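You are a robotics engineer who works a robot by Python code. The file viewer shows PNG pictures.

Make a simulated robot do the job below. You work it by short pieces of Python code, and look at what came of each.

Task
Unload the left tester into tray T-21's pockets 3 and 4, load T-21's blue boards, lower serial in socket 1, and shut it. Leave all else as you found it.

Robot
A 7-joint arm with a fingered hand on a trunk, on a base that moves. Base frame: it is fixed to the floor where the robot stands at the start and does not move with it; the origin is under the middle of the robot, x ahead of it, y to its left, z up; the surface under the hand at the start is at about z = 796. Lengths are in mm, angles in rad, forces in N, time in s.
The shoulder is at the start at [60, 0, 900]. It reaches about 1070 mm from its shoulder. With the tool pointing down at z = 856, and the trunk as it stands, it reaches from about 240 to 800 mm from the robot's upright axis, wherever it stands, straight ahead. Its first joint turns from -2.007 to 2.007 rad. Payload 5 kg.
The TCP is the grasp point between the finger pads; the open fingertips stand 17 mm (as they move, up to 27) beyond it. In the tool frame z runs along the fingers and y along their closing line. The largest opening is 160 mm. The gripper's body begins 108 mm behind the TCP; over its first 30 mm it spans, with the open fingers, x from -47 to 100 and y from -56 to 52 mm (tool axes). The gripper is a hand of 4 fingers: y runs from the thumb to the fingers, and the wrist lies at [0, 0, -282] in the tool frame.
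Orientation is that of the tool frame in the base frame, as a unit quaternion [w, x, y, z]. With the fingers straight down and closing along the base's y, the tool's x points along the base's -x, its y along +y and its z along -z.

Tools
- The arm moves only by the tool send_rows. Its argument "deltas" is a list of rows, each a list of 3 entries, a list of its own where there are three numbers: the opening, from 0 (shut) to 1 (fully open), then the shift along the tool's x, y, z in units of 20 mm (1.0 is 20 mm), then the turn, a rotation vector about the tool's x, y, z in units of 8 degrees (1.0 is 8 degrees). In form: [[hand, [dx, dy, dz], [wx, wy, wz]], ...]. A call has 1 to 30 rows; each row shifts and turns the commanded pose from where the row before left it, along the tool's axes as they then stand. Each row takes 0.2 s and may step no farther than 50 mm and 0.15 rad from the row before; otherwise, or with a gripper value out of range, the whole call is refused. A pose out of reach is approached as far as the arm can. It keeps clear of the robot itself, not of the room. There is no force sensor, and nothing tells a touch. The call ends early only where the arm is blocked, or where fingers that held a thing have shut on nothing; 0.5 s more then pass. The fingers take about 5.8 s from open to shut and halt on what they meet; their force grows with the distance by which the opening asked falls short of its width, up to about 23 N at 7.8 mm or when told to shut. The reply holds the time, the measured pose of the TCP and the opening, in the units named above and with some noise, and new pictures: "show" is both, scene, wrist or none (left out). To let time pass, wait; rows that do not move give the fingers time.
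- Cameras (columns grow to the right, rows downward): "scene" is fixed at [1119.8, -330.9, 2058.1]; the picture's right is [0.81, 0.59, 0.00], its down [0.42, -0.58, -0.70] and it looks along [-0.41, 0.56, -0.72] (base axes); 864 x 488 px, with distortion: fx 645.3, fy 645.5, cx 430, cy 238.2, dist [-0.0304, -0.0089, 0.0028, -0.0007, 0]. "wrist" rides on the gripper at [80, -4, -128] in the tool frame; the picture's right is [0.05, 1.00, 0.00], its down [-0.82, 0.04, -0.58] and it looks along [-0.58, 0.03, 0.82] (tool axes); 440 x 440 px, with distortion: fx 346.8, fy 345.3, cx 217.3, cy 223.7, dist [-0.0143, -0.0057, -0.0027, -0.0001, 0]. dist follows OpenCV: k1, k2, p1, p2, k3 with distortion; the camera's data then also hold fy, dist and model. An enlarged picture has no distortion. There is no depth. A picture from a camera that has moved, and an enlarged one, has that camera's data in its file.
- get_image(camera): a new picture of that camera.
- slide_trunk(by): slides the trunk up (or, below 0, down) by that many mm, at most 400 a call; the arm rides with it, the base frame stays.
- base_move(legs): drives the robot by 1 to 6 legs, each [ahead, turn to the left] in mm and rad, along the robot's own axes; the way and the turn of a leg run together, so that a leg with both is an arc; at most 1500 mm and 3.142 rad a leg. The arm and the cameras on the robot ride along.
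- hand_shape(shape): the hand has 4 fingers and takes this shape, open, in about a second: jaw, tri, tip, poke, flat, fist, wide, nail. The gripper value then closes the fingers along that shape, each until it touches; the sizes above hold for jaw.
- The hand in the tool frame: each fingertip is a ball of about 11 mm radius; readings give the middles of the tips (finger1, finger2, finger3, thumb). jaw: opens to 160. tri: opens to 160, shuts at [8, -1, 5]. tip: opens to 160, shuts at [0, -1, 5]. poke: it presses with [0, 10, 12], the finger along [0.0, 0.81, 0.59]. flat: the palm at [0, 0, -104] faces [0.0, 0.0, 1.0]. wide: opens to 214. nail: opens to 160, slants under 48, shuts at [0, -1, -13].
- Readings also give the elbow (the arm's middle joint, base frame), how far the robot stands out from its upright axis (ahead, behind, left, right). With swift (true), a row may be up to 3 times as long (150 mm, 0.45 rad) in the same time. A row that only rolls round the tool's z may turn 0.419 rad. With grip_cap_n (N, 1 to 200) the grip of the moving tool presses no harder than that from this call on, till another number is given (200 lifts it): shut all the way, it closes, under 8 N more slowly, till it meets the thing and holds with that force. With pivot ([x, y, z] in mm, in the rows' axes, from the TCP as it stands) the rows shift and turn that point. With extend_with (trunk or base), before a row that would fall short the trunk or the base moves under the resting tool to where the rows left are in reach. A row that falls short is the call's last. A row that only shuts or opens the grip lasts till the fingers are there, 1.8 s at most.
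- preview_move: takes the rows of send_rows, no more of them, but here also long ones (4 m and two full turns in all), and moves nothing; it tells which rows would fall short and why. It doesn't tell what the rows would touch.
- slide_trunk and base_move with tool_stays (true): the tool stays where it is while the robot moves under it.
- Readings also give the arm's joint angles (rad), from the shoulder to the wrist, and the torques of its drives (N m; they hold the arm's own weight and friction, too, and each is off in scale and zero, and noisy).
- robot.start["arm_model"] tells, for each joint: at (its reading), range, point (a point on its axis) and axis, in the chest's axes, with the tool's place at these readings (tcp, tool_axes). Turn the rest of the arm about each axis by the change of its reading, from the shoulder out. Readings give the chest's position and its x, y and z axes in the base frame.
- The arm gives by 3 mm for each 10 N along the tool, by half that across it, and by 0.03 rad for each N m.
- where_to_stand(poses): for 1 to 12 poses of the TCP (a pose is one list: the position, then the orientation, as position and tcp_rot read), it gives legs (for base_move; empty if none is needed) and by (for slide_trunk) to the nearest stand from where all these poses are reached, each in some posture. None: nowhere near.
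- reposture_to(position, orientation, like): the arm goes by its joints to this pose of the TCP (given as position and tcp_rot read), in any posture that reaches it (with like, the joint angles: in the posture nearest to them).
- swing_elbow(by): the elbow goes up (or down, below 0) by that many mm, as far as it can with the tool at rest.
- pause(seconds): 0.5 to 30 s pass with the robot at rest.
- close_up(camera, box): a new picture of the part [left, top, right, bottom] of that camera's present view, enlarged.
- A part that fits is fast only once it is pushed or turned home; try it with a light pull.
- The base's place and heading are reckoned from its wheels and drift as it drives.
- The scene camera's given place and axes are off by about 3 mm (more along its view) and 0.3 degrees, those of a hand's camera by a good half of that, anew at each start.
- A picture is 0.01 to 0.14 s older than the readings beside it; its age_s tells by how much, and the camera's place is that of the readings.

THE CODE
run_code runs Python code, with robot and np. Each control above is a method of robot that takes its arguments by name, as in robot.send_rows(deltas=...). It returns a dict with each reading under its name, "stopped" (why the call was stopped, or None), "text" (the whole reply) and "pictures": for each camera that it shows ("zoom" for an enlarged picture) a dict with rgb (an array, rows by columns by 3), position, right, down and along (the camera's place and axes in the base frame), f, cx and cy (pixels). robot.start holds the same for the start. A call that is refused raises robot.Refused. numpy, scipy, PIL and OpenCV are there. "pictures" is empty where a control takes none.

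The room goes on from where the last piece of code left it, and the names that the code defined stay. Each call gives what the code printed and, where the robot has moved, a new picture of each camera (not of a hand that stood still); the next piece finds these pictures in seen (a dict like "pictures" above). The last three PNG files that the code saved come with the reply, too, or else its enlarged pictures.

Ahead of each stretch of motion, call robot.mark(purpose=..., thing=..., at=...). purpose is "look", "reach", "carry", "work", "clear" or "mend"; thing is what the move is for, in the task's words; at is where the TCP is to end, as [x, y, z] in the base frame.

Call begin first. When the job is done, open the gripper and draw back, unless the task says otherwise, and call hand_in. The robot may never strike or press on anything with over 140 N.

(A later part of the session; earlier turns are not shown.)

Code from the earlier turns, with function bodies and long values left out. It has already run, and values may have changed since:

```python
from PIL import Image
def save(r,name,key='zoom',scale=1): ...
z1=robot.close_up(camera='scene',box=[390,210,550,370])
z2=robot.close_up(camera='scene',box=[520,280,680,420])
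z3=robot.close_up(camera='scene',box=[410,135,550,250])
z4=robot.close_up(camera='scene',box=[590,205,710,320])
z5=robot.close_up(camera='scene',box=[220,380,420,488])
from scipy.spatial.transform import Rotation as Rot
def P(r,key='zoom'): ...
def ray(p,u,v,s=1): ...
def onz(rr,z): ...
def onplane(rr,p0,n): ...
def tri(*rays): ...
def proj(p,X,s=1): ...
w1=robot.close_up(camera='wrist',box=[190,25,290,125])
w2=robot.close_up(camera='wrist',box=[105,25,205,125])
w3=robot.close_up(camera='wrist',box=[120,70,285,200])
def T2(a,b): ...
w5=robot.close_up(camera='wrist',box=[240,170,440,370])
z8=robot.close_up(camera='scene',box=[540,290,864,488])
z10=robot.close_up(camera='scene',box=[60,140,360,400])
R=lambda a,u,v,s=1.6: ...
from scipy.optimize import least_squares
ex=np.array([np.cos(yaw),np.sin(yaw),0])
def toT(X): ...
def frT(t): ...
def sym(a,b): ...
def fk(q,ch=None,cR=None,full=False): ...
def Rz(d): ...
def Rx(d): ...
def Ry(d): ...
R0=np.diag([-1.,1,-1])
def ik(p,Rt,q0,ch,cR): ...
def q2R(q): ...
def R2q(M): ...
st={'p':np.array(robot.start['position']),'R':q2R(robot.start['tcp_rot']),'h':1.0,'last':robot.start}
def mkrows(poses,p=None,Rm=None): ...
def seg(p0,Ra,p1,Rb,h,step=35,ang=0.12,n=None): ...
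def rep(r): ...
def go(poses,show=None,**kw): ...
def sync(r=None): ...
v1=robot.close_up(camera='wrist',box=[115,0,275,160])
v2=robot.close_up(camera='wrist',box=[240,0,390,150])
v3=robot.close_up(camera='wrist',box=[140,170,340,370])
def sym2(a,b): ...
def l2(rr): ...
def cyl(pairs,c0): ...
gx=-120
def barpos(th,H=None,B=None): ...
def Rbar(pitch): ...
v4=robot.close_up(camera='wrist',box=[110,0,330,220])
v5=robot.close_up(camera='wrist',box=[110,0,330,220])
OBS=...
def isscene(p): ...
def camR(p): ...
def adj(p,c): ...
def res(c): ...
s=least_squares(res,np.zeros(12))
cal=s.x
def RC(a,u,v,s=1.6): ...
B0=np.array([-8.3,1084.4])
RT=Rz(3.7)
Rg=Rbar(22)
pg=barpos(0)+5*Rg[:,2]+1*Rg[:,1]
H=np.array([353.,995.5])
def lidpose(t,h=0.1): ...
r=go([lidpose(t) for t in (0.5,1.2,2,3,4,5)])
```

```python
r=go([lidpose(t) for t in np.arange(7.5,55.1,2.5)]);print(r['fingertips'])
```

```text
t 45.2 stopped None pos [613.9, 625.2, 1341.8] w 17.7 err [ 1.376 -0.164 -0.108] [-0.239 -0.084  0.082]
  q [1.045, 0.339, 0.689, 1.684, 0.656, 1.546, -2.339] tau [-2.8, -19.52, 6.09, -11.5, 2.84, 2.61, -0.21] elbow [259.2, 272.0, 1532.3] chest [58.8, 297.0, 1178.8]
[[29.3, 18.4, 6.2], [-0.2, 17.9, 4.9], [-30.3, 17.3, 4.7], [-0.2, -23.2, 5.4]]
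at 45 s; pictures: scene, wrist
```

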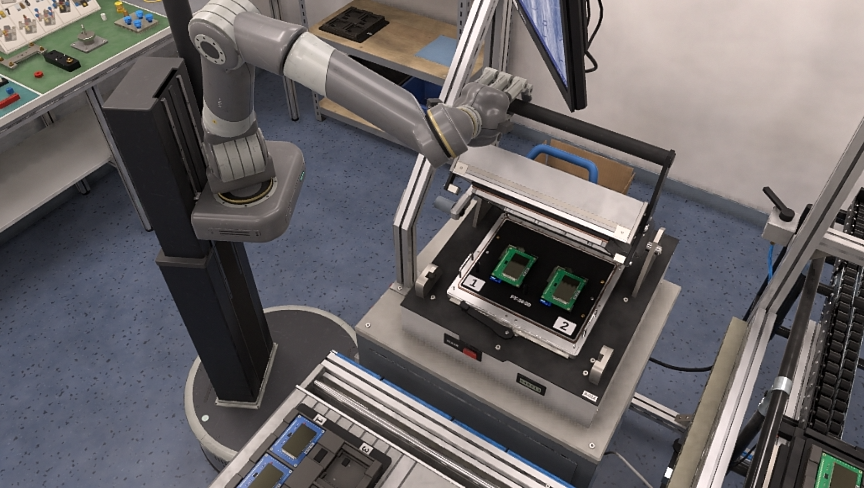

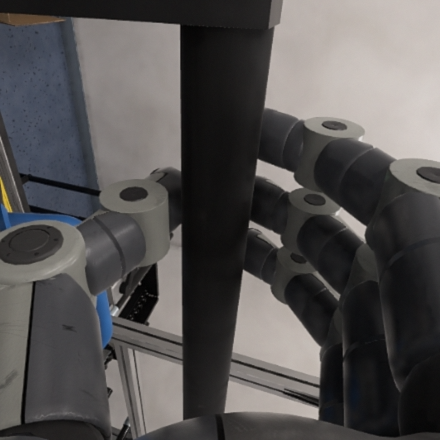

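```python
s55=robot.close_up(camera='scene',box=[430,120,700,280])
def lidpose(t,h=0.1):
    Rr=Rbar(22-t/12 if t<=55 else 22-55/12+(t-55)*0.28);return (barpos(t)+5*Rr[:,2]+1*Rr[:,1],Rr,h)
robot.mark(purpose='work',thing="left tester's lid",at=lidpose(85)[0].tolist())
r=go([lidpose(t) for t in np.arange(57,75.1,2)]);print(r['fingertips'])
```

```text
t 47.7 stopped None pos [602.1, 750.5, 1364.0] w 15.7 err [-1.696 -1.256 -2.463] [-0.081  0.041 -0.235]
  q [0.771, 0.347, 0.693, 1.55, 0.66, 1.278, -2.002] tau [-2.69, -20.9, 6.92, -12.2, 2.86, 1.13, -0.21] elbow [271.1, 316.3, 1531.7] chest [58.3, 296.7, 1178.8]
[[29.3, 18.4, 6.2], [0.1, 17.9, 5.8], [-30.1, 18.6, 7.7], [-0.4, -21.1, 4.3]]
at 48 s; pictures: scene, wrist, 042_zoom.png
```

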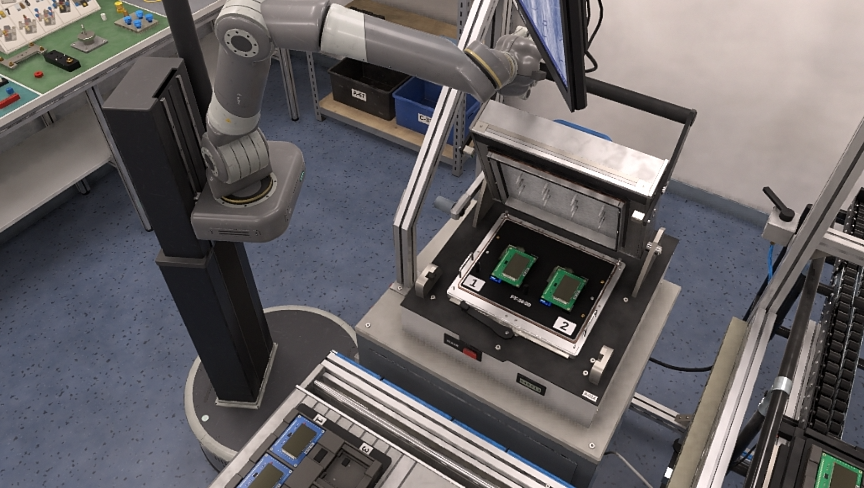

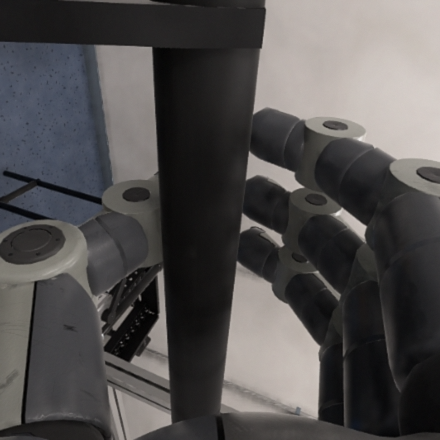

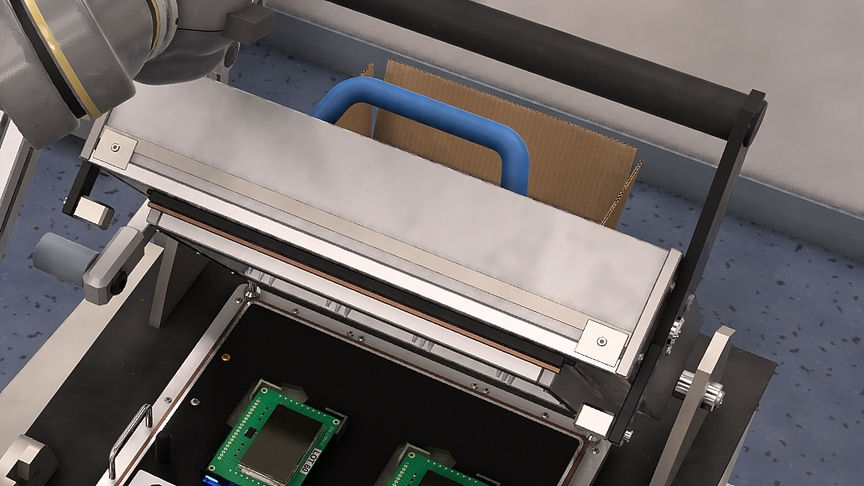

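```python
s75=robot.close_up(camera='scene',box=[430,90,710,270]);save(s75,'a.png',scale=1.6)
sk=robot.close_up(camera='scene',box=[470,235,610,325]);save(sk,'b.png',scale=1.6)
v6=robot.close_up(camera='wrist',box=[90,0,310,220]);save(v6,'c.png',scale=2)
print(toT(onplane(RC(s55,602,341,1),frT([174,0,0]),ex)),toT(onplane(RC(s55,115,147,1),frT([-165.6,0,0]),ex)))
```

```text
[ 174.     131.319 1213.972] [-165.6    126.579 1219.684]
at 48 s; pictures: a.png, b.png, c.png
```

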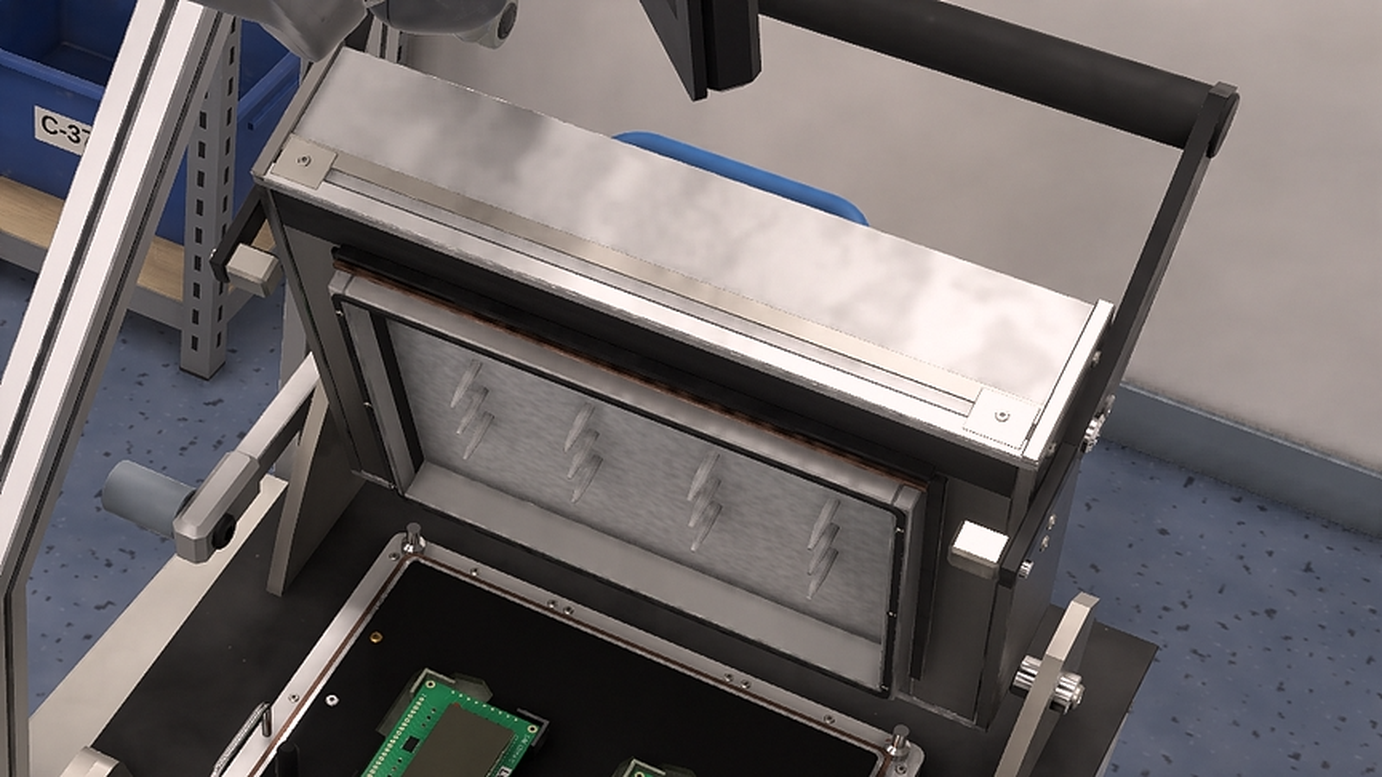

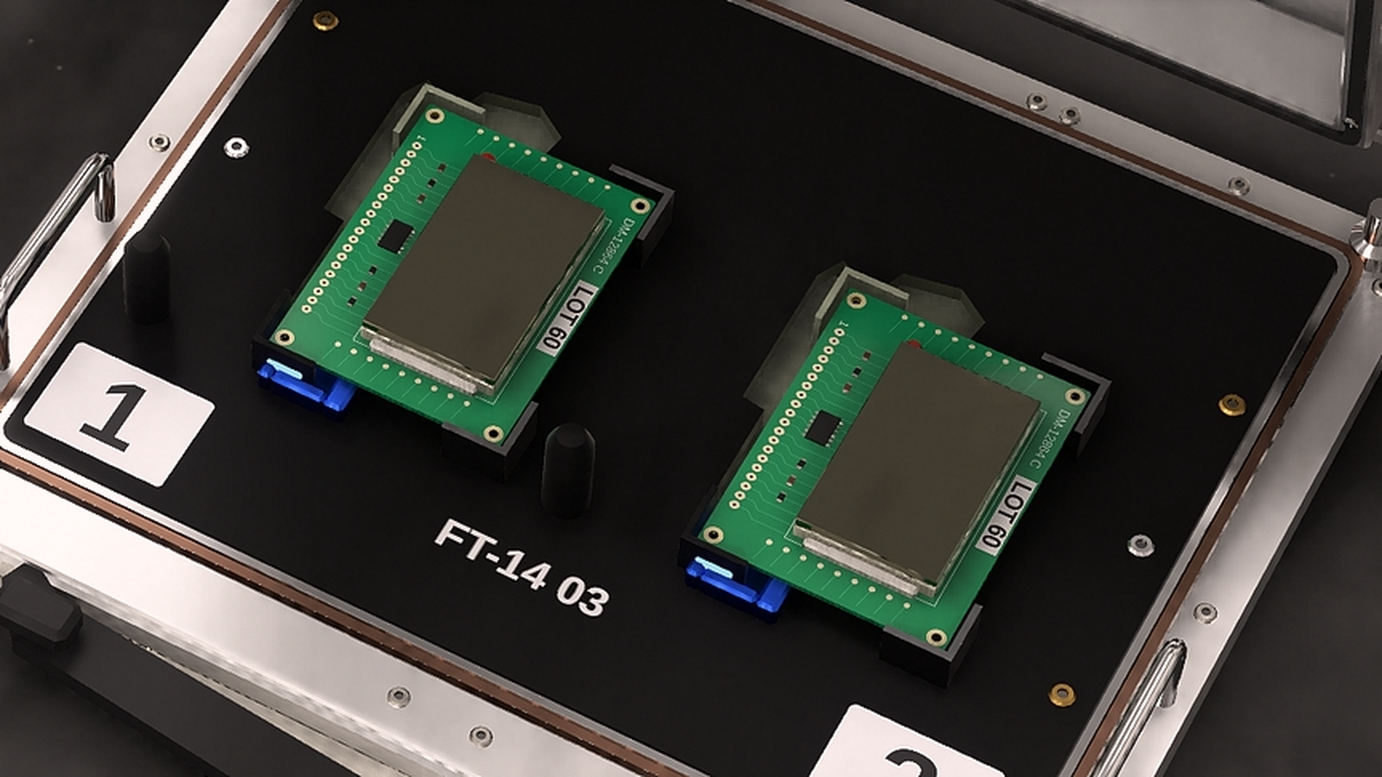

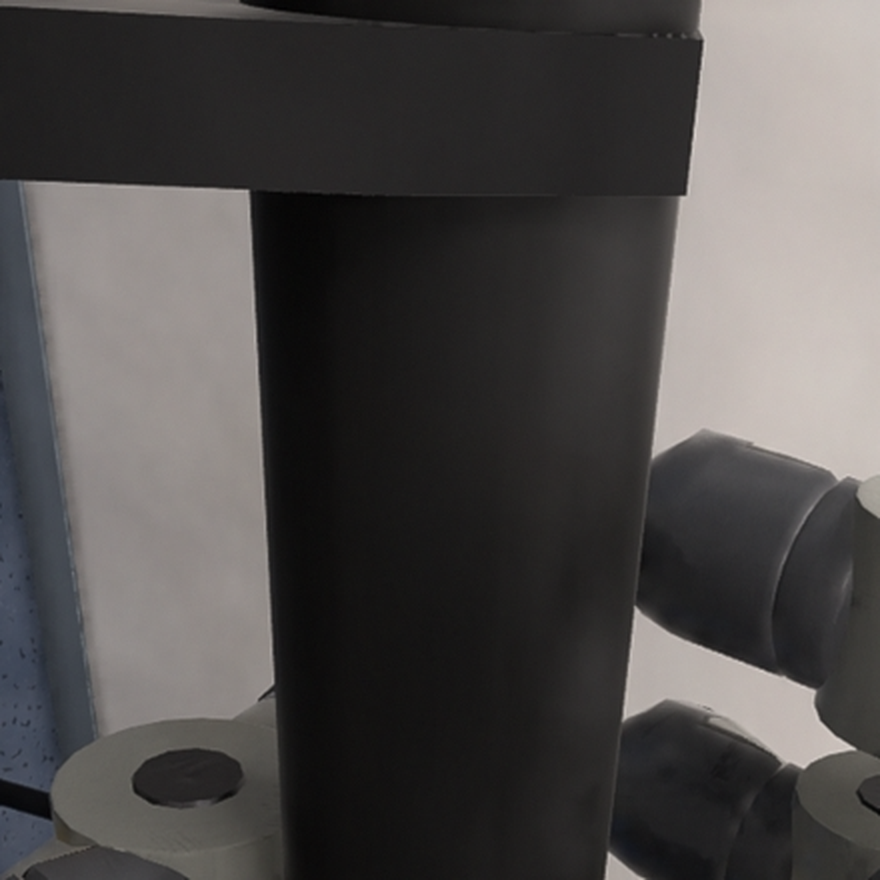

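```python
def rotH(yz,t,H):
    c,s=np.cos(np.radians(-t)),np.sin(np.radians(-t));v=np.array(yz)-H;return np.array([H[0]+c*v[0]-s*v[1],H[1]+s*v[0]+c*v[1]])
lowL=np.array([-166.2,40.3,941.5]);lowR=np.array([174.0,38.3,942.5])
def f(p):
    out=[]
    for t,a,b in [(p[2],RC(s55,115,147,1),RC(s55,602,341,1)),(p[3],RC(s75,303,160),RC(s75,1002,414))]:
        for q,rr in ((lowL,a),(lowR,b)):
            out.append(np.cross(frT([q[0],*rotH(q[1:],t,p[:2])])-rr[0],rr[1]))
    return np.r_[np.concatenate(out),(p[:2]-H)/8]
s=least_squares(f,[*H,55,72]);print(s.x,s.fun)
def lidangle(a,b):
    s=least_squares(lambda t:np.concatenate([np.cross(frT([q[0],*rotH(q[1:],t[0],H)])-rr[0],rr[1]) for q,rr in ((lowL,a),(lowR,b)) if rr is not None]),[60]);return s.x[0],np.abs(s.fun).max()
print(lidangle(RC(s55,115,147,1),RC(s55,602,341,1)),lidangle(RC(s75,303,160),RC(s75,1002,414)))
def bar_from(a,b,r=14.5):
    o,d1=l2(a);_,d2=l2(b);m=(d1+d2)/np.linalg.norm(d1+d2);al=np.arccos(d1@d2)/2;return o+m*r/np.sin(al)
b=bar_from(RC(v6,261,400,2),RC(v6,657,400,2));print(b,np.linalg.norm(b-H),np.degrees(np.arctan2(b[1]-H[1],H[0]-b[0])-np.arctan2(B0[1]-H[1],H[0]-B0[0])),np.linalg.norm(B0-H))
print(st['R'].T@(frT([gx,*b])-r['position']))
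print(bar_from(RC(v5,363,400,2.5),RC(v5,620,400,2.5)))
```

```text
[353.613 994.569  54.174  71.245] [ 1.031  0.481 -0.179 -1.08  -0.748 -0.522  0.983  0.553 -0.033 -1.035 -0.612 -0.47   0.077 -0.116]
(np.float64(54.313228404364665), np.float64(1.0794944077725859)) (np.float64(71.40027851793751), np.float64(1.053937660915949))
[ 323.829 1366.016] 371.6622421458146 71.67494954467756 372.07647063473394
[ -1.867  -8.068 -24.147]
[  -7.216 1083.235]
at 48 s; pictures: none, as the robot has not moved
```

```python
# board frame: x from header side to label side, y toward the red LED end, z up
HOLES=np.array([[-31.75,43.25,0],[-31.75,-43.25,0],[31.75,43.25,0],[31.75,-43.25,0]])
k1=[(434,116),(284,337),(640,205),(493,433)];k2=[(856,300),(713,535),(1075,396),(936,637)]
def f(p,sl):
    M=Rz(p[0])@Rx(sl if sl is not None else p[5]);out=[]
    for k,sg in((k1,-1),(k2,1)):
        for h,uv in zip(HOLES,k):
            X=frT([5.3,p[2],p[3]])+M@(h+[sg*p[1]+p[4],0,0]);o,d=RC(sk,*uv);out.append(np.cross(X-o,d))
    return np.r_[np.concatenate(out),p[4]*.1]
for sl in (None,0,3,7):
    s=least_squares(f,[3.7,60,170,900,0,5],args=(sl,));print(sl,s.x,np.sqrt(np.mean(s.fun**2)))
cx_=5.3
print('frame top',sym2(RC(s75,333,294),RC(s75,905,512)))
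print('frame low',sym2(RC(s75,402,497),RC(s75,889,698)))
print('hook',sym2(RC(s75,213,256),RC(s75,1032,570)))
print('rod',sym2(RC(s75,453,405),RC(s75,811,547)))
print('tub pins',sym2(RC(s75,413,548),RC(s75,897,752)))
```

```text
None [  3.666  64.172 203.73  913.827   4.719   7.433] 0.12456395429305832
0 [  4.197  60.993 157.121 968.932  19.582   5.   ] 1.3964305368873642
3 [  3.98   62.346 177.031 945.435  13.245   5.   ] 0.8163074496571564
7 [  3.697  64.003 201.271 916.743   5.506   5.   ] 0.14576817828347027
frame top (array([ 144.094,  190.174, 1215.242]), np.float64(0.008792642359594538))
frame low (array([143.707, 299.743, 995.652]), np.float64(0.5668079048990649))
hook (array([ 204.565,  178.602, 1220.567]), np.float64(0.16104838168473634))
rod (array([  96.807,  242.455, 1127.653]), np.float64(0.44447789800915416))
tub pins (array([150.074, 339.182, 920.26 ]), np.float64(0.8053604289938221))
at 48 s; pictures: none, as the robot has not moved
```

```python
H=np.array([353.6,994.6]);B0=np.array([-7.5,1083.3])
def lidpose2(t,h,pitch): 
    Rr=Rbar(pitch);return (barpos(t)+0*Rr[:,2]+1*Rr[:,1],Rr,h)
a=lidpose2(71.6,0.2,20)
robot.mark(purpose='mend',thing="left tester's lid handle bar",at=a[0].tolist())
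r=go(seg(st['p'],st['R'],a[0],a[1],0.2,n=4)+[(a[0],a[1],0.0)]);print(r['fingertips'])
robot.mark(purpose='work',thing="left tester's lid",at=lidpose2(74,0,21)[0].tolist())
r=go([lidpose2(t,0,20+(t-71.6)*.5) for t in (72.2,72.9,73.6)]);print(r['fingertips'])
s2=robot.close_up(camera='scene',box=[430,90,710,270]);save(s2,'a.png',scale=1.6)
```

```text
t 50.1 stopped None pos [605.9, 726.2, 1366.3] w 23.7 err [0.318 0.609 0.123] [-0.04  -0.143 -0.301]
  q [0.845, 0.339, 0.702, 1.597, 0.714, 1.333, -2.105] tau [-0.87, -17.95, 3.64, -9.6, 1.32, 0.58, -0.28] elbow [264.1, 305.4, 1533.9] chest [57.4, 296.8, 1178.4]
[[30.5, 22.4, 5.4], [0.3, 22.0, 6.5], [-30.3, 21.5, 5.6], [0.0, -21.8, 2.7]]
t 51.2 stopped None pos [604.9, 739.0, 1361.2] w 19.8 err [ 0.211  0.47  -5.786] [-0.187 -0.088 -0.142]
  q [0.81, 0.346, 0.698, 1.58, 0.695, 1.302, -2.063] tau [-2.61, -23.95, 7.8, -17.1, 5.25, 2.42, -0.25] elbow [270.2, 308.9, 1535.3] chest [58.4, 296.8, 1178.2]
[[30.0, 13.2, 3.5], [0.1, 12.9, 3.8], [-29.7, 13.5, 3.3], [-0.5, -19.0, 1.7]]
at 51 s; pictures: scene, wrist, a.png
```

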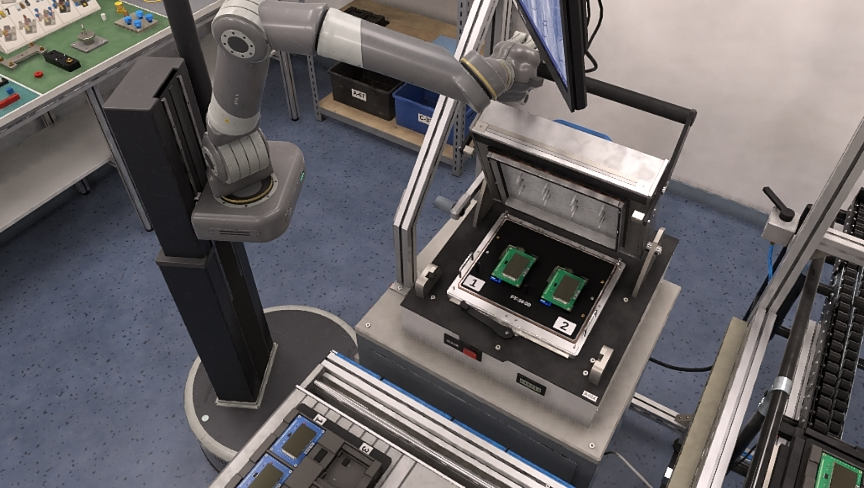

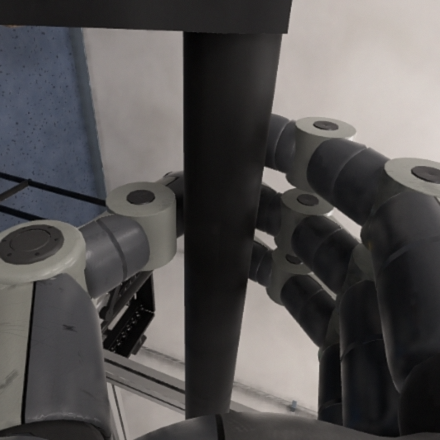

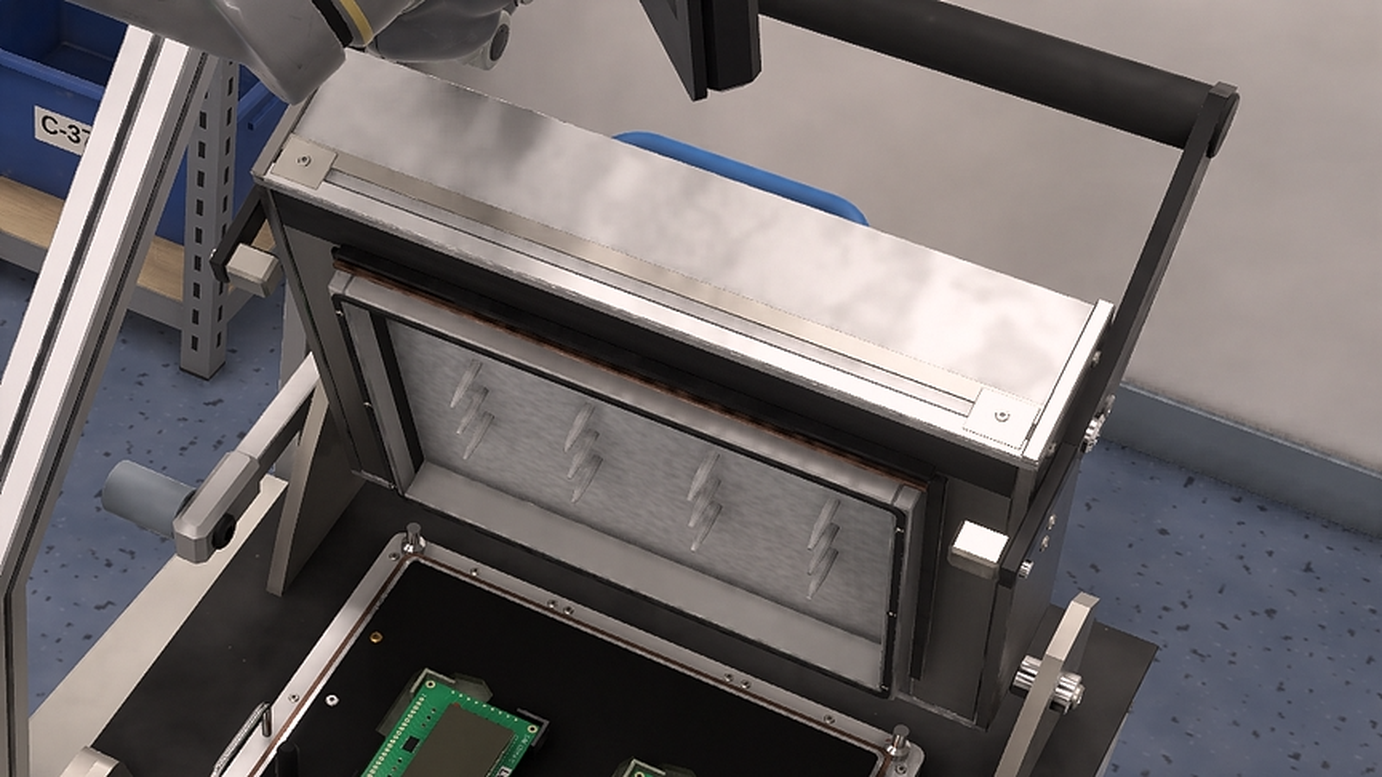

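```python
a=lidpose2(71.8,0.0,20)
robot.mark(purpose='clear',thing="left tester's lid handle bar",at=a[0].tolist())
r=go([(a[0],a[1],0.15),(a[0],a[1],0.42)]);print(r['fingertips'])
t1=robot.close_up(camera='scene',box=[255,407,399,488]);save(t1,'a.png',scale=1.6)
im=P(t1)['rgb'].astype(float);Image.fromarray(np.clip((im/255)**0.8*400,0,255).astype('uint8')).crop((250,130,730,480)).resize((1440,1050),Image.LANCZOS).save('b.png')
im=P(sk)['rgb'].astype(float);Image.fromarray(np.clip((im/255)**0.6*420,0,255).astype('uint8')).crop((130,30,730,450)).resize((1500,1050),Image.LANCZOS).save('c.png')
```

```text
t 53.4 stopped None pos [605.7, 728.0, 1365.2] w 67.1 err [ 0.207  1.118 -1.079] [ 0.112  0.116 -0.263]
  q [0.838, 0.34, 0.702, 1.595, 0.714, 1.328, -2.098] tau [-2.18, -18.74, 4.97, -10.15, 1.79, 0.7, -0.23] elbow [268.1, 305.5, 1531.4] chest [57.1, 296.3, 1178.3]
[[29.4, 43.3, 7.0], [-0.8, 43.5, 6.2], [-29.7, 43.4, 7.1], [-0.2, -47.0, 3.8]]
at 53 s; pictures: scene, wrist, a.png, b.png, c.png
```

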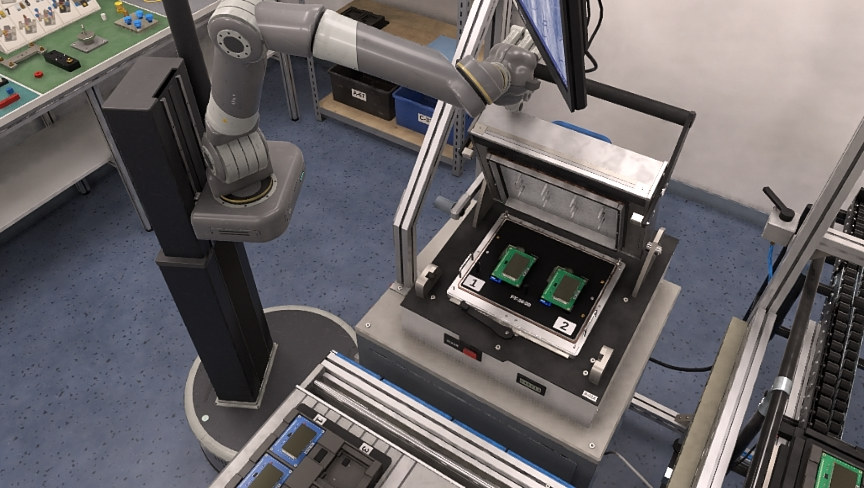

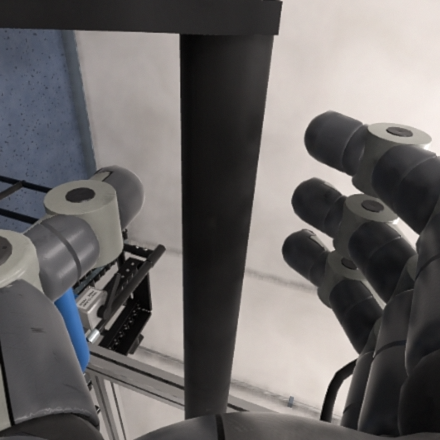

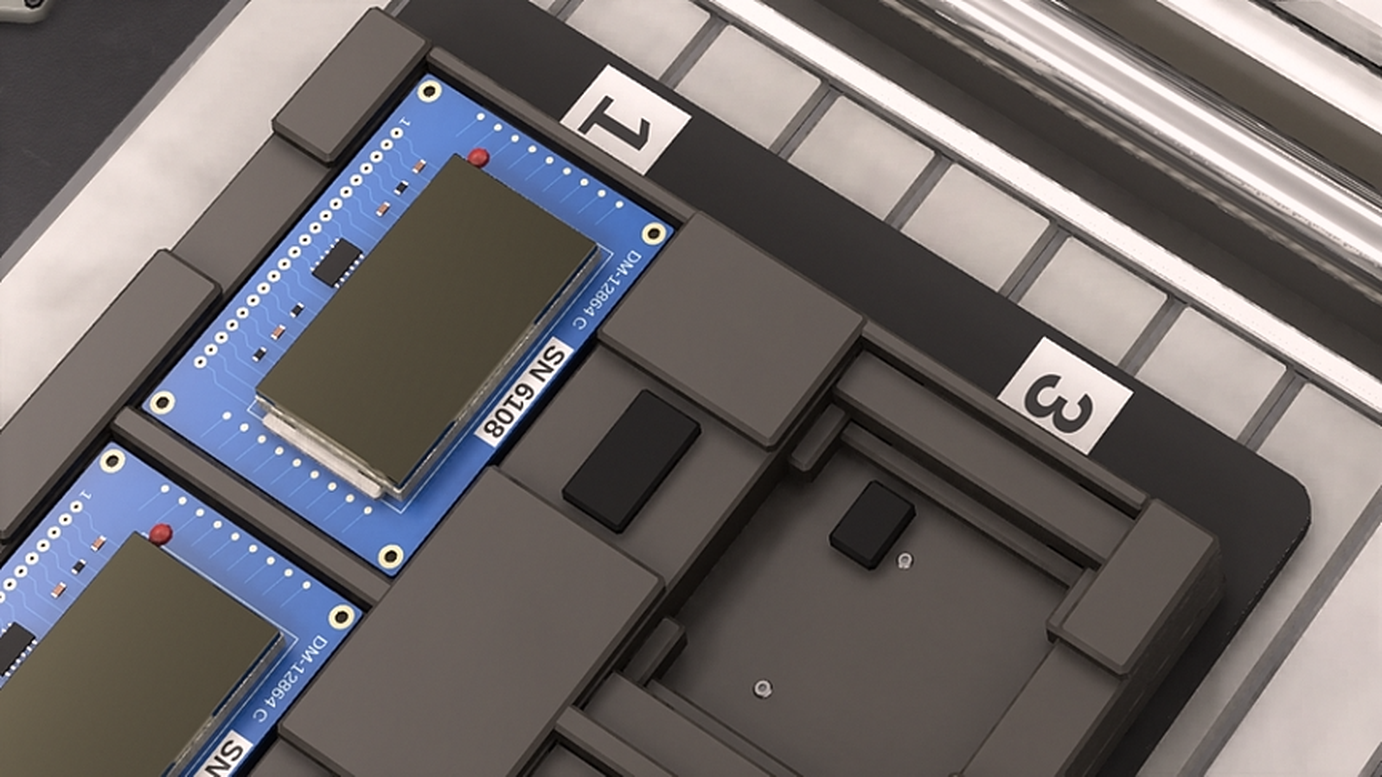

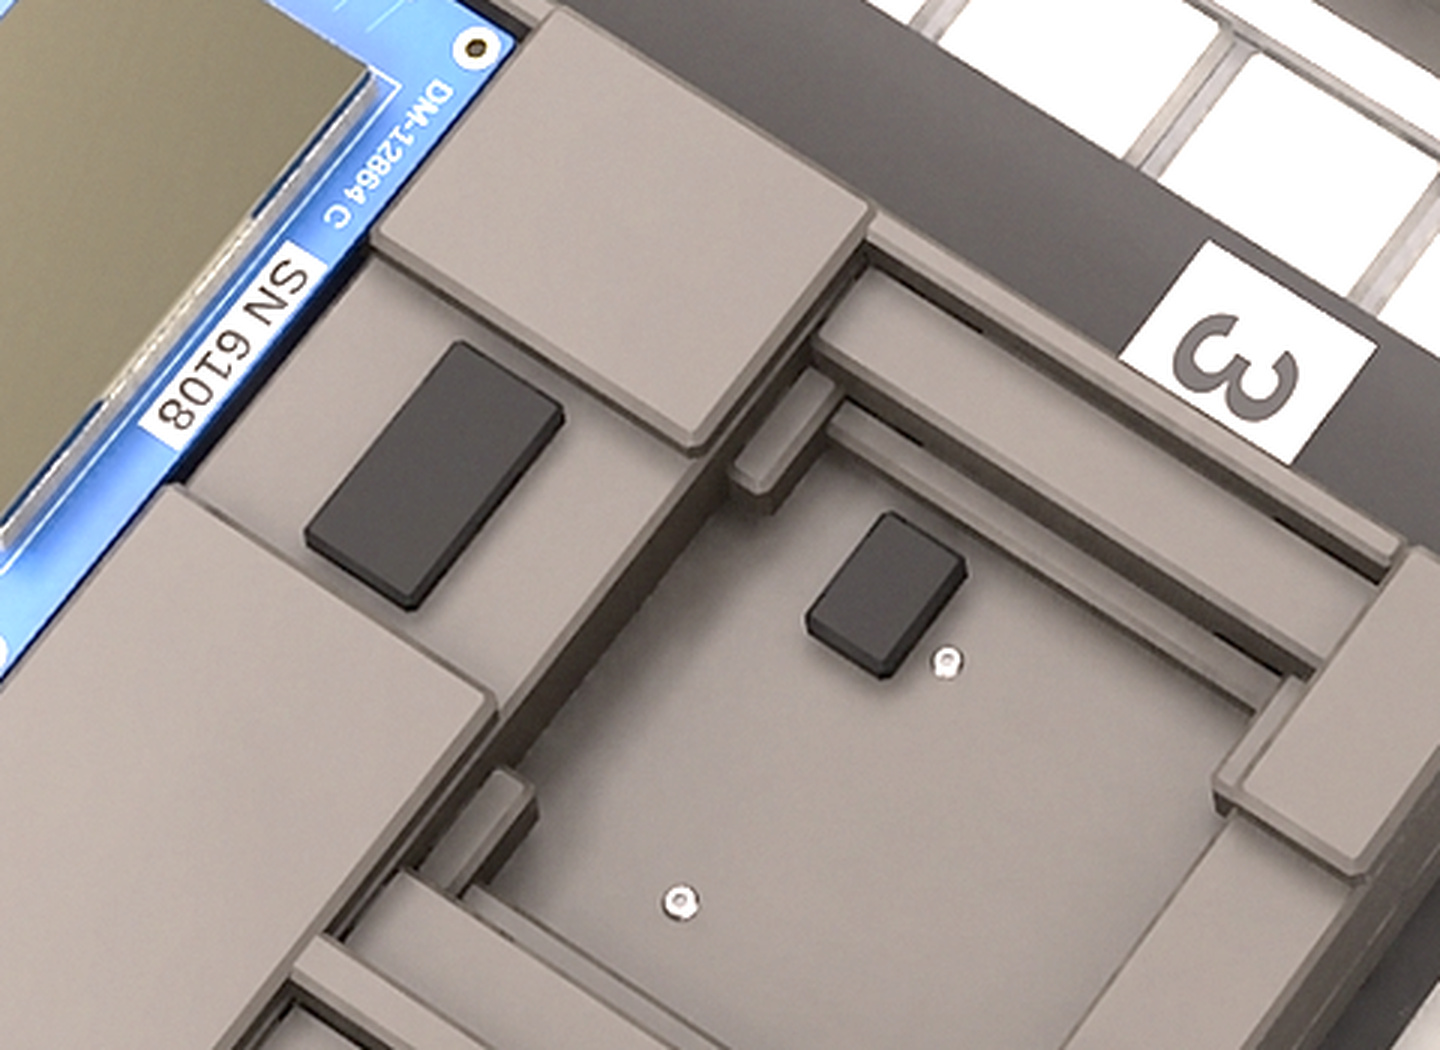

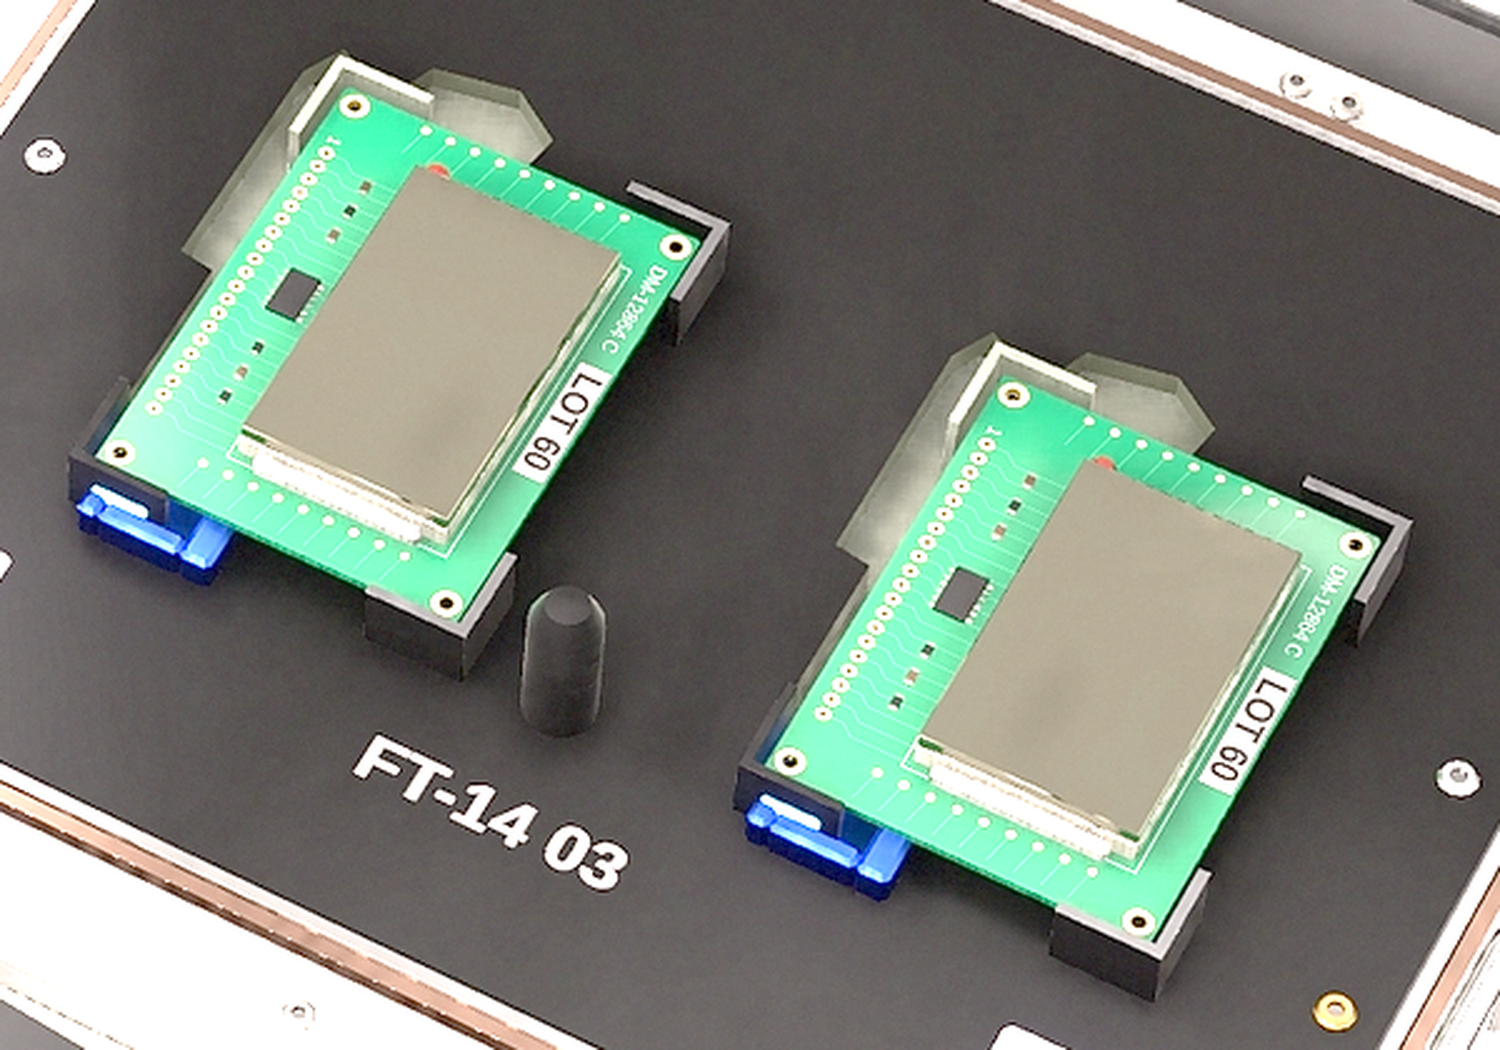

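```python
def TT(*obs): return tri(*[RC(*o) for o in obs])
c1=np.mean([TT(*o)[0] for o in OBS[:4]],0);print('board1',c1)
def inB(X): return RT.T@(X-c1)
for n,a,b in [('lcd a',(w1,605,323,2),(t1,454,154,1.6)),('lcd b',(w1,183,328,2),(t1,256,392,1.6)),('lcd c',(w1,188,597,2),(t1,401,484,1.6)),('lcd d',(w1,591,592,2),(t1,597,245,1.6)),
  ('chip',(w1,398,266,2),(t1,338,262,1.6)),('led',(w1,626,328,2),(t1,479,157,1.6)),('pad',(w1,385,800,2),(t1,631,458,1.6)),('blk',(w1,497,662,2),(t1,601,329,1.6)),('blk2',(w1,276,665,2),(t1,493,467,1.6))]:
    X,e=TT(a,b);print(n,inB(X),e)
print('edges',[inB(onz(RC(w1,u,v,2),c1[2])) for u,v in[(87,171),(699,163),(671,640),(103,647)]])
for n,z,uv in [('notch floor',0,(600,346)),('notch floor',-3,(600,346)),('p3',2,(868,318)),('p3',2,(1153,495)),('p3',2,(1049,619)),('p3',2,(775,440)),('p3',2,(664,583)),('rib',2,(574,707)),('rib',0,(574,707)),('rim',0,(1000,422)),('rim1',0,(560,142)),('rib1',0,(260,490))]:
    print(n,z,inB(onz(RC(t1,*uv),c1[2]+z)))
r=st['last'];CH=np.array(r['chest position']);CR=np.array(r['chest axes']).T
RS=RT@Rx(7)
sock={1:frT([-53.5,202,916]),2:frT([74.5,201.5,916])}
for tilt in (12,15):
  G=Rx(tilt)@Rz(90)@R0
  for n,p,M in [('s1',sock[1],RS),('s2',sock[2],RS),('p1',c1,RT),('p4',c1+RT@[119,-102,0],RT)]:
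    q,e=ik(p+M@[6,0,-2],M@G,np.array([.5,1.2,0,.8,0,1.9,2.3]),CH,CR);print(tilt,n,q,round(e,1),toT(fk(q,CH,CR,True)[2][3]),toT(fk(q,CH,CR,True)[2][5]))
from PIL import ImageDraw
im=Image.fromarray(P(z10)['rgb']).resize((1382,777));d=ImageDraw.Draw(im)
wc=np.array([507.9,-8.2,1204.9+282]);uv=proj(adj(P(z10),cal[:6]),wc,1.6)[0];sc=1.6*P(z10)['f']/((wc-P(z10)['position'])@P(z10)['along'])
for rr in (2,50,70): d.ellipse([uv[0]-rr*sc,uv[1]-rr*sc,uv[0]+rr*sc,uv[1]+rr*sc],outline='red')
im.save('a.png')
```

```text
board1 [532.868  16.093 823.045]
lcd a [-14.066  32.509   5.769] [0.262 0.262]
lcd b [-13.911 -32.166   5.171] [0.017 0.017]
lcd c [ 25.88  -32.01    6.635] [0.227 0.227]
lcd d [25.851 32.543  5.904] [0.289 0.289]
chip [-21.343   1.128   0.114] [0.092 0.092]
led [-12.046  36.771  -0.597] [0. 0.]
pad [60.735  0.173  1.357] [0.164 0.164]
blk [37.649 18.42   3.248] [0.149 0.149]
blk2 [ 37.949 -17.752   2.654] [0.312 0.312]
edges [array([-35.012, -46.29 ,   0.   ]), array([-35.032,  46.307,   0.   ]), array([35.303, 47.073,  0.   ]), array([ 35.339, -46.533,   0.   ])]
notch floor 0 [38.594 16.493  0.   ]
notch floor -3 [37.321 17.46  -3.   ]
p3 2 [83.7  51.51  2.  ]
p3 2 [158.285  51.995   2.   ]
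p3 2 [155.86   18.764   2.   ]
p3 2 [84.009 19.176  2.   ]
p3 2 [ 84.011 -17.762   2.   ]
rib 2 [ 85.089 -48.118   2.   ]
rib 0 [ 84.315 -47.577   0.   ]
rim 0 [120.876  48.483   0.   ]
rim1 0 [ 0.854 48.823  0.   ]
rib1 0 [ -1.017 -46.763   0.   ]
12 s1 [ 0.203  0.789 -0.039  1.544  0.259  0.92   2.796] 0.0 [-351.921   41.109 1422.938] [ -47.786  110.533 1180.383]
12 s2 [ 0.256  1.123 -0.04   0.884  0.046  1.294  2.808] 0.0 [-286.191   39.394 1310.43 ] [  80.207  110.033 1180.383]
12 p1 [ 1.196  0.86  -0.069  1.693  0.065  0.884  1.91 ] 0.0 [-405.723 -251.37  1400.929] [-235.541 -437.275 1096.593]
12 p4 [ 1.206  1.21  -0.066  0.94  -0.147  1.356  1.891] 0.0 [-365.159 -291.502 1278.012] [-116.994 -539.788 1096.594]
15 s1 [ 0.232  0.79  -0.028  1.557  0.329  0.919  2.721] 0.0 [-349.45    33.078 1422.474] [ -47.844   96.717 1175.22 ]
15 s2 [ 0.277  1.119 -0.031  0.905  0.104  1.281  2.764] 0.0 [-285.074   31.83  1311.663] [  80.149   96.217 1175.22 ]
15 p1 [ 1.218  0.883 -0.066  1.653  0.07   0.958  1.856] 0.0 [-406.46  -259.779 1393.399] [-235.604 -451.617 1093.151]
15 p4 [ 1.225  1.252 -0.061  0.863 -0.156  1.451  1.842] 0.0 [-367.024 -299.12  1262.362] [-117.058 -554.128 1093.152]
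at 53 s; pictures: a.png
```

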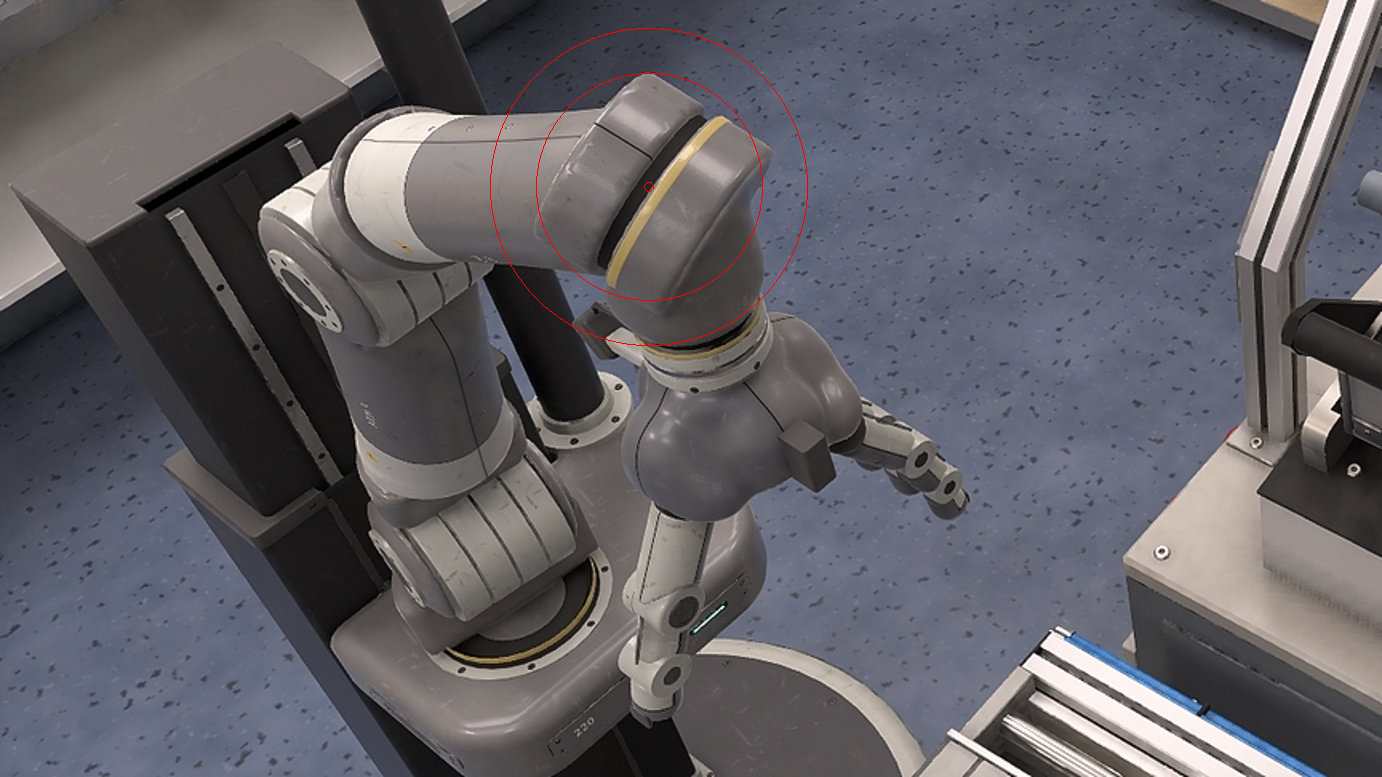

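```python
from scipy.interpolate import CubicSpline,PchipInterpolator
TILT=11;G=Rx(TILT)@Rz(90)@R0
def spl(pts,n,ease=False):
    pts=np.array(pts,float);d=np.r_[0,np.cumsum(np.linalg.norm(np.diff(pts,axis=0),axis=1))];c=PchipInterpolator(d/d[-1],pts)
    s=np.arange(1,n+1)/n
    if ease: s=0.25*s+0.75*(3*s**2-2*s**3)
    return c(s)
Rs=RS@G
pre1=sock[1]+RS@[6,0,-2]-75*Rs[:,2]
N=40
pts=spl([st['p'],frT([-120,270,1378]),frT([-118,180,1368]),frT([-110,90,1310]),frT([-95,45,1220]),frT([-75,60,1120]),frT([-58,125,1045]),pre1],N)
roll=np.interp(np.arange(1,N+1),[0,3,37,N],[0,0,270,270]);pit=np.interp(np.arange(1,N+1),[0,8,30,N],[70,68,24,7+TILT])
path=[(pts[i],RT@Rx(pit[i])@R0@Rz(roll[i]),0.42 if i<24 else 0.3) for i in range(N)]
q=np.array(st['last']['joint angles'])
for i in range(0,N,3):
    q,e=ik(path[i][0],path[i][1],q,CH,CR);print(i,q,round(e,1),fk(q,CH,CR,True)[2][5])
print(max(np.linalg.norm(x[2])*8 for x in mkrows(path)))
pv=robot.preview_move(deltas=mkrows(path[1::2]));print(pv['text'])
if pv['text'].startswith('every'):
    robot.mark(purpose='clear',thing="left tester's lid handle bar",at=path[23][0].tolist())
    r=go(path[:24])
    robot.mark(purpose='reach',thing="green board in socket 1",at=sock[1].tolist())
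    r=robot.hand_shape(shape='nail');rep(r);print(r['fingertips'])
```

```text
0 [ 0.49   0.273  0.214  1.587  0.773  1.522 -2.217] 0.0 [ 623.558  447.542 1468.734]
3 [ 0.447  0.25   0.054  1.585  0.716  1.673 -2.156] 0.0 [ 626.882  401.726 1478.816]
6 [ 0.49   0.249 -0.004  1.589  0.643  1.792 -1.829] 0.0 [ 630.883  354.42  1478.043]
9 [ 0.544  0.255 -0.024  1.555  0.518  1.874 -1.451] 0.0 [ 635.259  317.256 1488.216]
12 [ 0.593  0.271 -0.032  1.528  0.388  1.911 -1.07 ] 0.0 [ 640.377  287.866 1490.287]
15 [ 0.623  0.293 -0.035  1.518  0.289  1.896 -0.676] 0.0 [ 646.255  270.111 1482.161]
18 [ 0.635  0.321 -0.038  1.524  0.219  1.835 -0.262] 0.0 [ 653.233  261.834 1464.749]
21 [ 0.621  0.352 -0.039  1.545  0.178  1.724  0.187] 0.0 [ 660.761  268.303 1439.232]
24 [ 0.571  0.386 -0.04   1.574  0.158  1.578  0.682] 0.0 [ 668.434  295.435 1409.715]
27 [ 0.506  0.428 -0.043  1.595  0.134  1.431  1.198] 0.0 [ 675.614  330.652 1377.943]
30 [ 0.432  0.473 -0.046  1.603  0.115  1.311  1.723] 0.0 [ 681.197  372.279 1349.1  ]
33 [ 0.357  0.532 -0.046  1.595  0.135  1.214  2.229] 0.0 [ 686.398  417.071 1317.895]
36 [ 0.287  0.598 -0.051  1.576  0.149  1.131  2.724] 0.0 [ 690.452  458.112 1285.665]
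39 [ 0.244  0.67  -0.021  1.543  0.129  1.054  2.824] 0.0 [ 693.514  499.003 1253.271]
8.188765368845681
every row is in reach
fingertips at the last pose, as now bent (base frame): [[647.0, 557.0, 970.0], [645.0, 585.0, 979.0], [642.0, 614.0, 987.0], [735.0, 591.0, 981.0]]
t 58.6 stopped None pos [656.2, 449.7, 1190.6] w 67.1 err [ 1.075 -0.74  -1.761] [-0.007  0.183 -0.309]
  q [0.665, 0.374, 0.058, 1.571, 0.145, 1.6, 0.55] tau [-2.92, -22.64, 1.86, -9.7, 1.09, 0.55, -0.27] elbow [285.5, 309.0, 1526.0] chest [56.8, 296.2, 1178.3]
t 59.5 stopped None pos [656.4, 449.8, 1190.2] w 160.2 err [ 1.275 -0.64  -2.161] [-0.07  -0.192 -0.31 ]
  q [0.665, 0.372, 0.058, 1.573, 0.145, 1.599, 0.548] tau [-2.47, -22.47, 1.77, -9.62, 1.03, 0.55, -0.29] elbow [285.2, 308.9, 1524.7] chest [57.1, 296.2, 1178.3]
[[30.0, 117.7, -9.0], [0.1, 89.2, 7.3], [-29.9, 119.6, -9.7], [-0.5, -88.5, 5.7]]
at 59 s; pictures: scene, wrist
```

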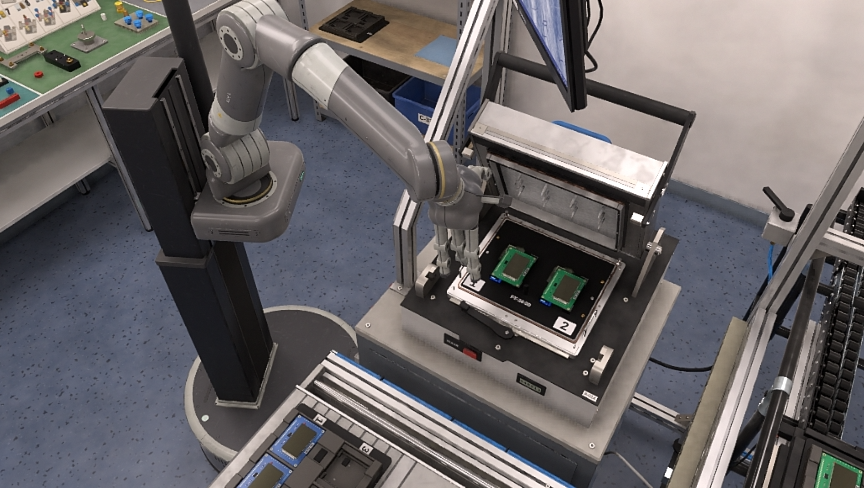

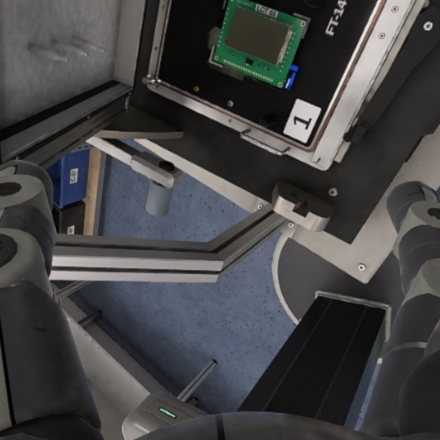

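```python
u1=robot.close_up(camera='wrist',box=[200,0,320,120]);save(u1,'a.png',scale=2.5)
r=go([(p,M,0.295) for p,M,h in path[24:]]);print(r['fingertips'])
u2=robot.close_up(camera='wrist',box=[110,40,330,260]);save(u2,'b.png',scale=2.5)
u2s=robot.close_up(camera='scene',box=[420,190,640,340]);save(u2s,'c.png',scale=1.6)
```

```text
t 63.2 stopped None pos [689.6, 586.7, 984.9] w 47.6 err [ 1.797  0.862 -0.444] [-0.187  0.195 -0.305]
  q [0.037, 0.698, -0.316, 1.536, 0.319, 1.136, 2.667] tau [-2.24, -27.52, -1.28, -7.77, 0.53, 0.16, -0.26] elbow [357.5, 451.7, 1450.8] chest [57.5, 296.1, 1179.0]
[[30.5, 120.4, -12.3], [-0.7, 33.7, -12.2], [-31.0, 122.6, -12.3], [0.5, -35.2, -14.1]]
at 63 s; pictures: scene, wrist, a.png, b.png, c.png
```

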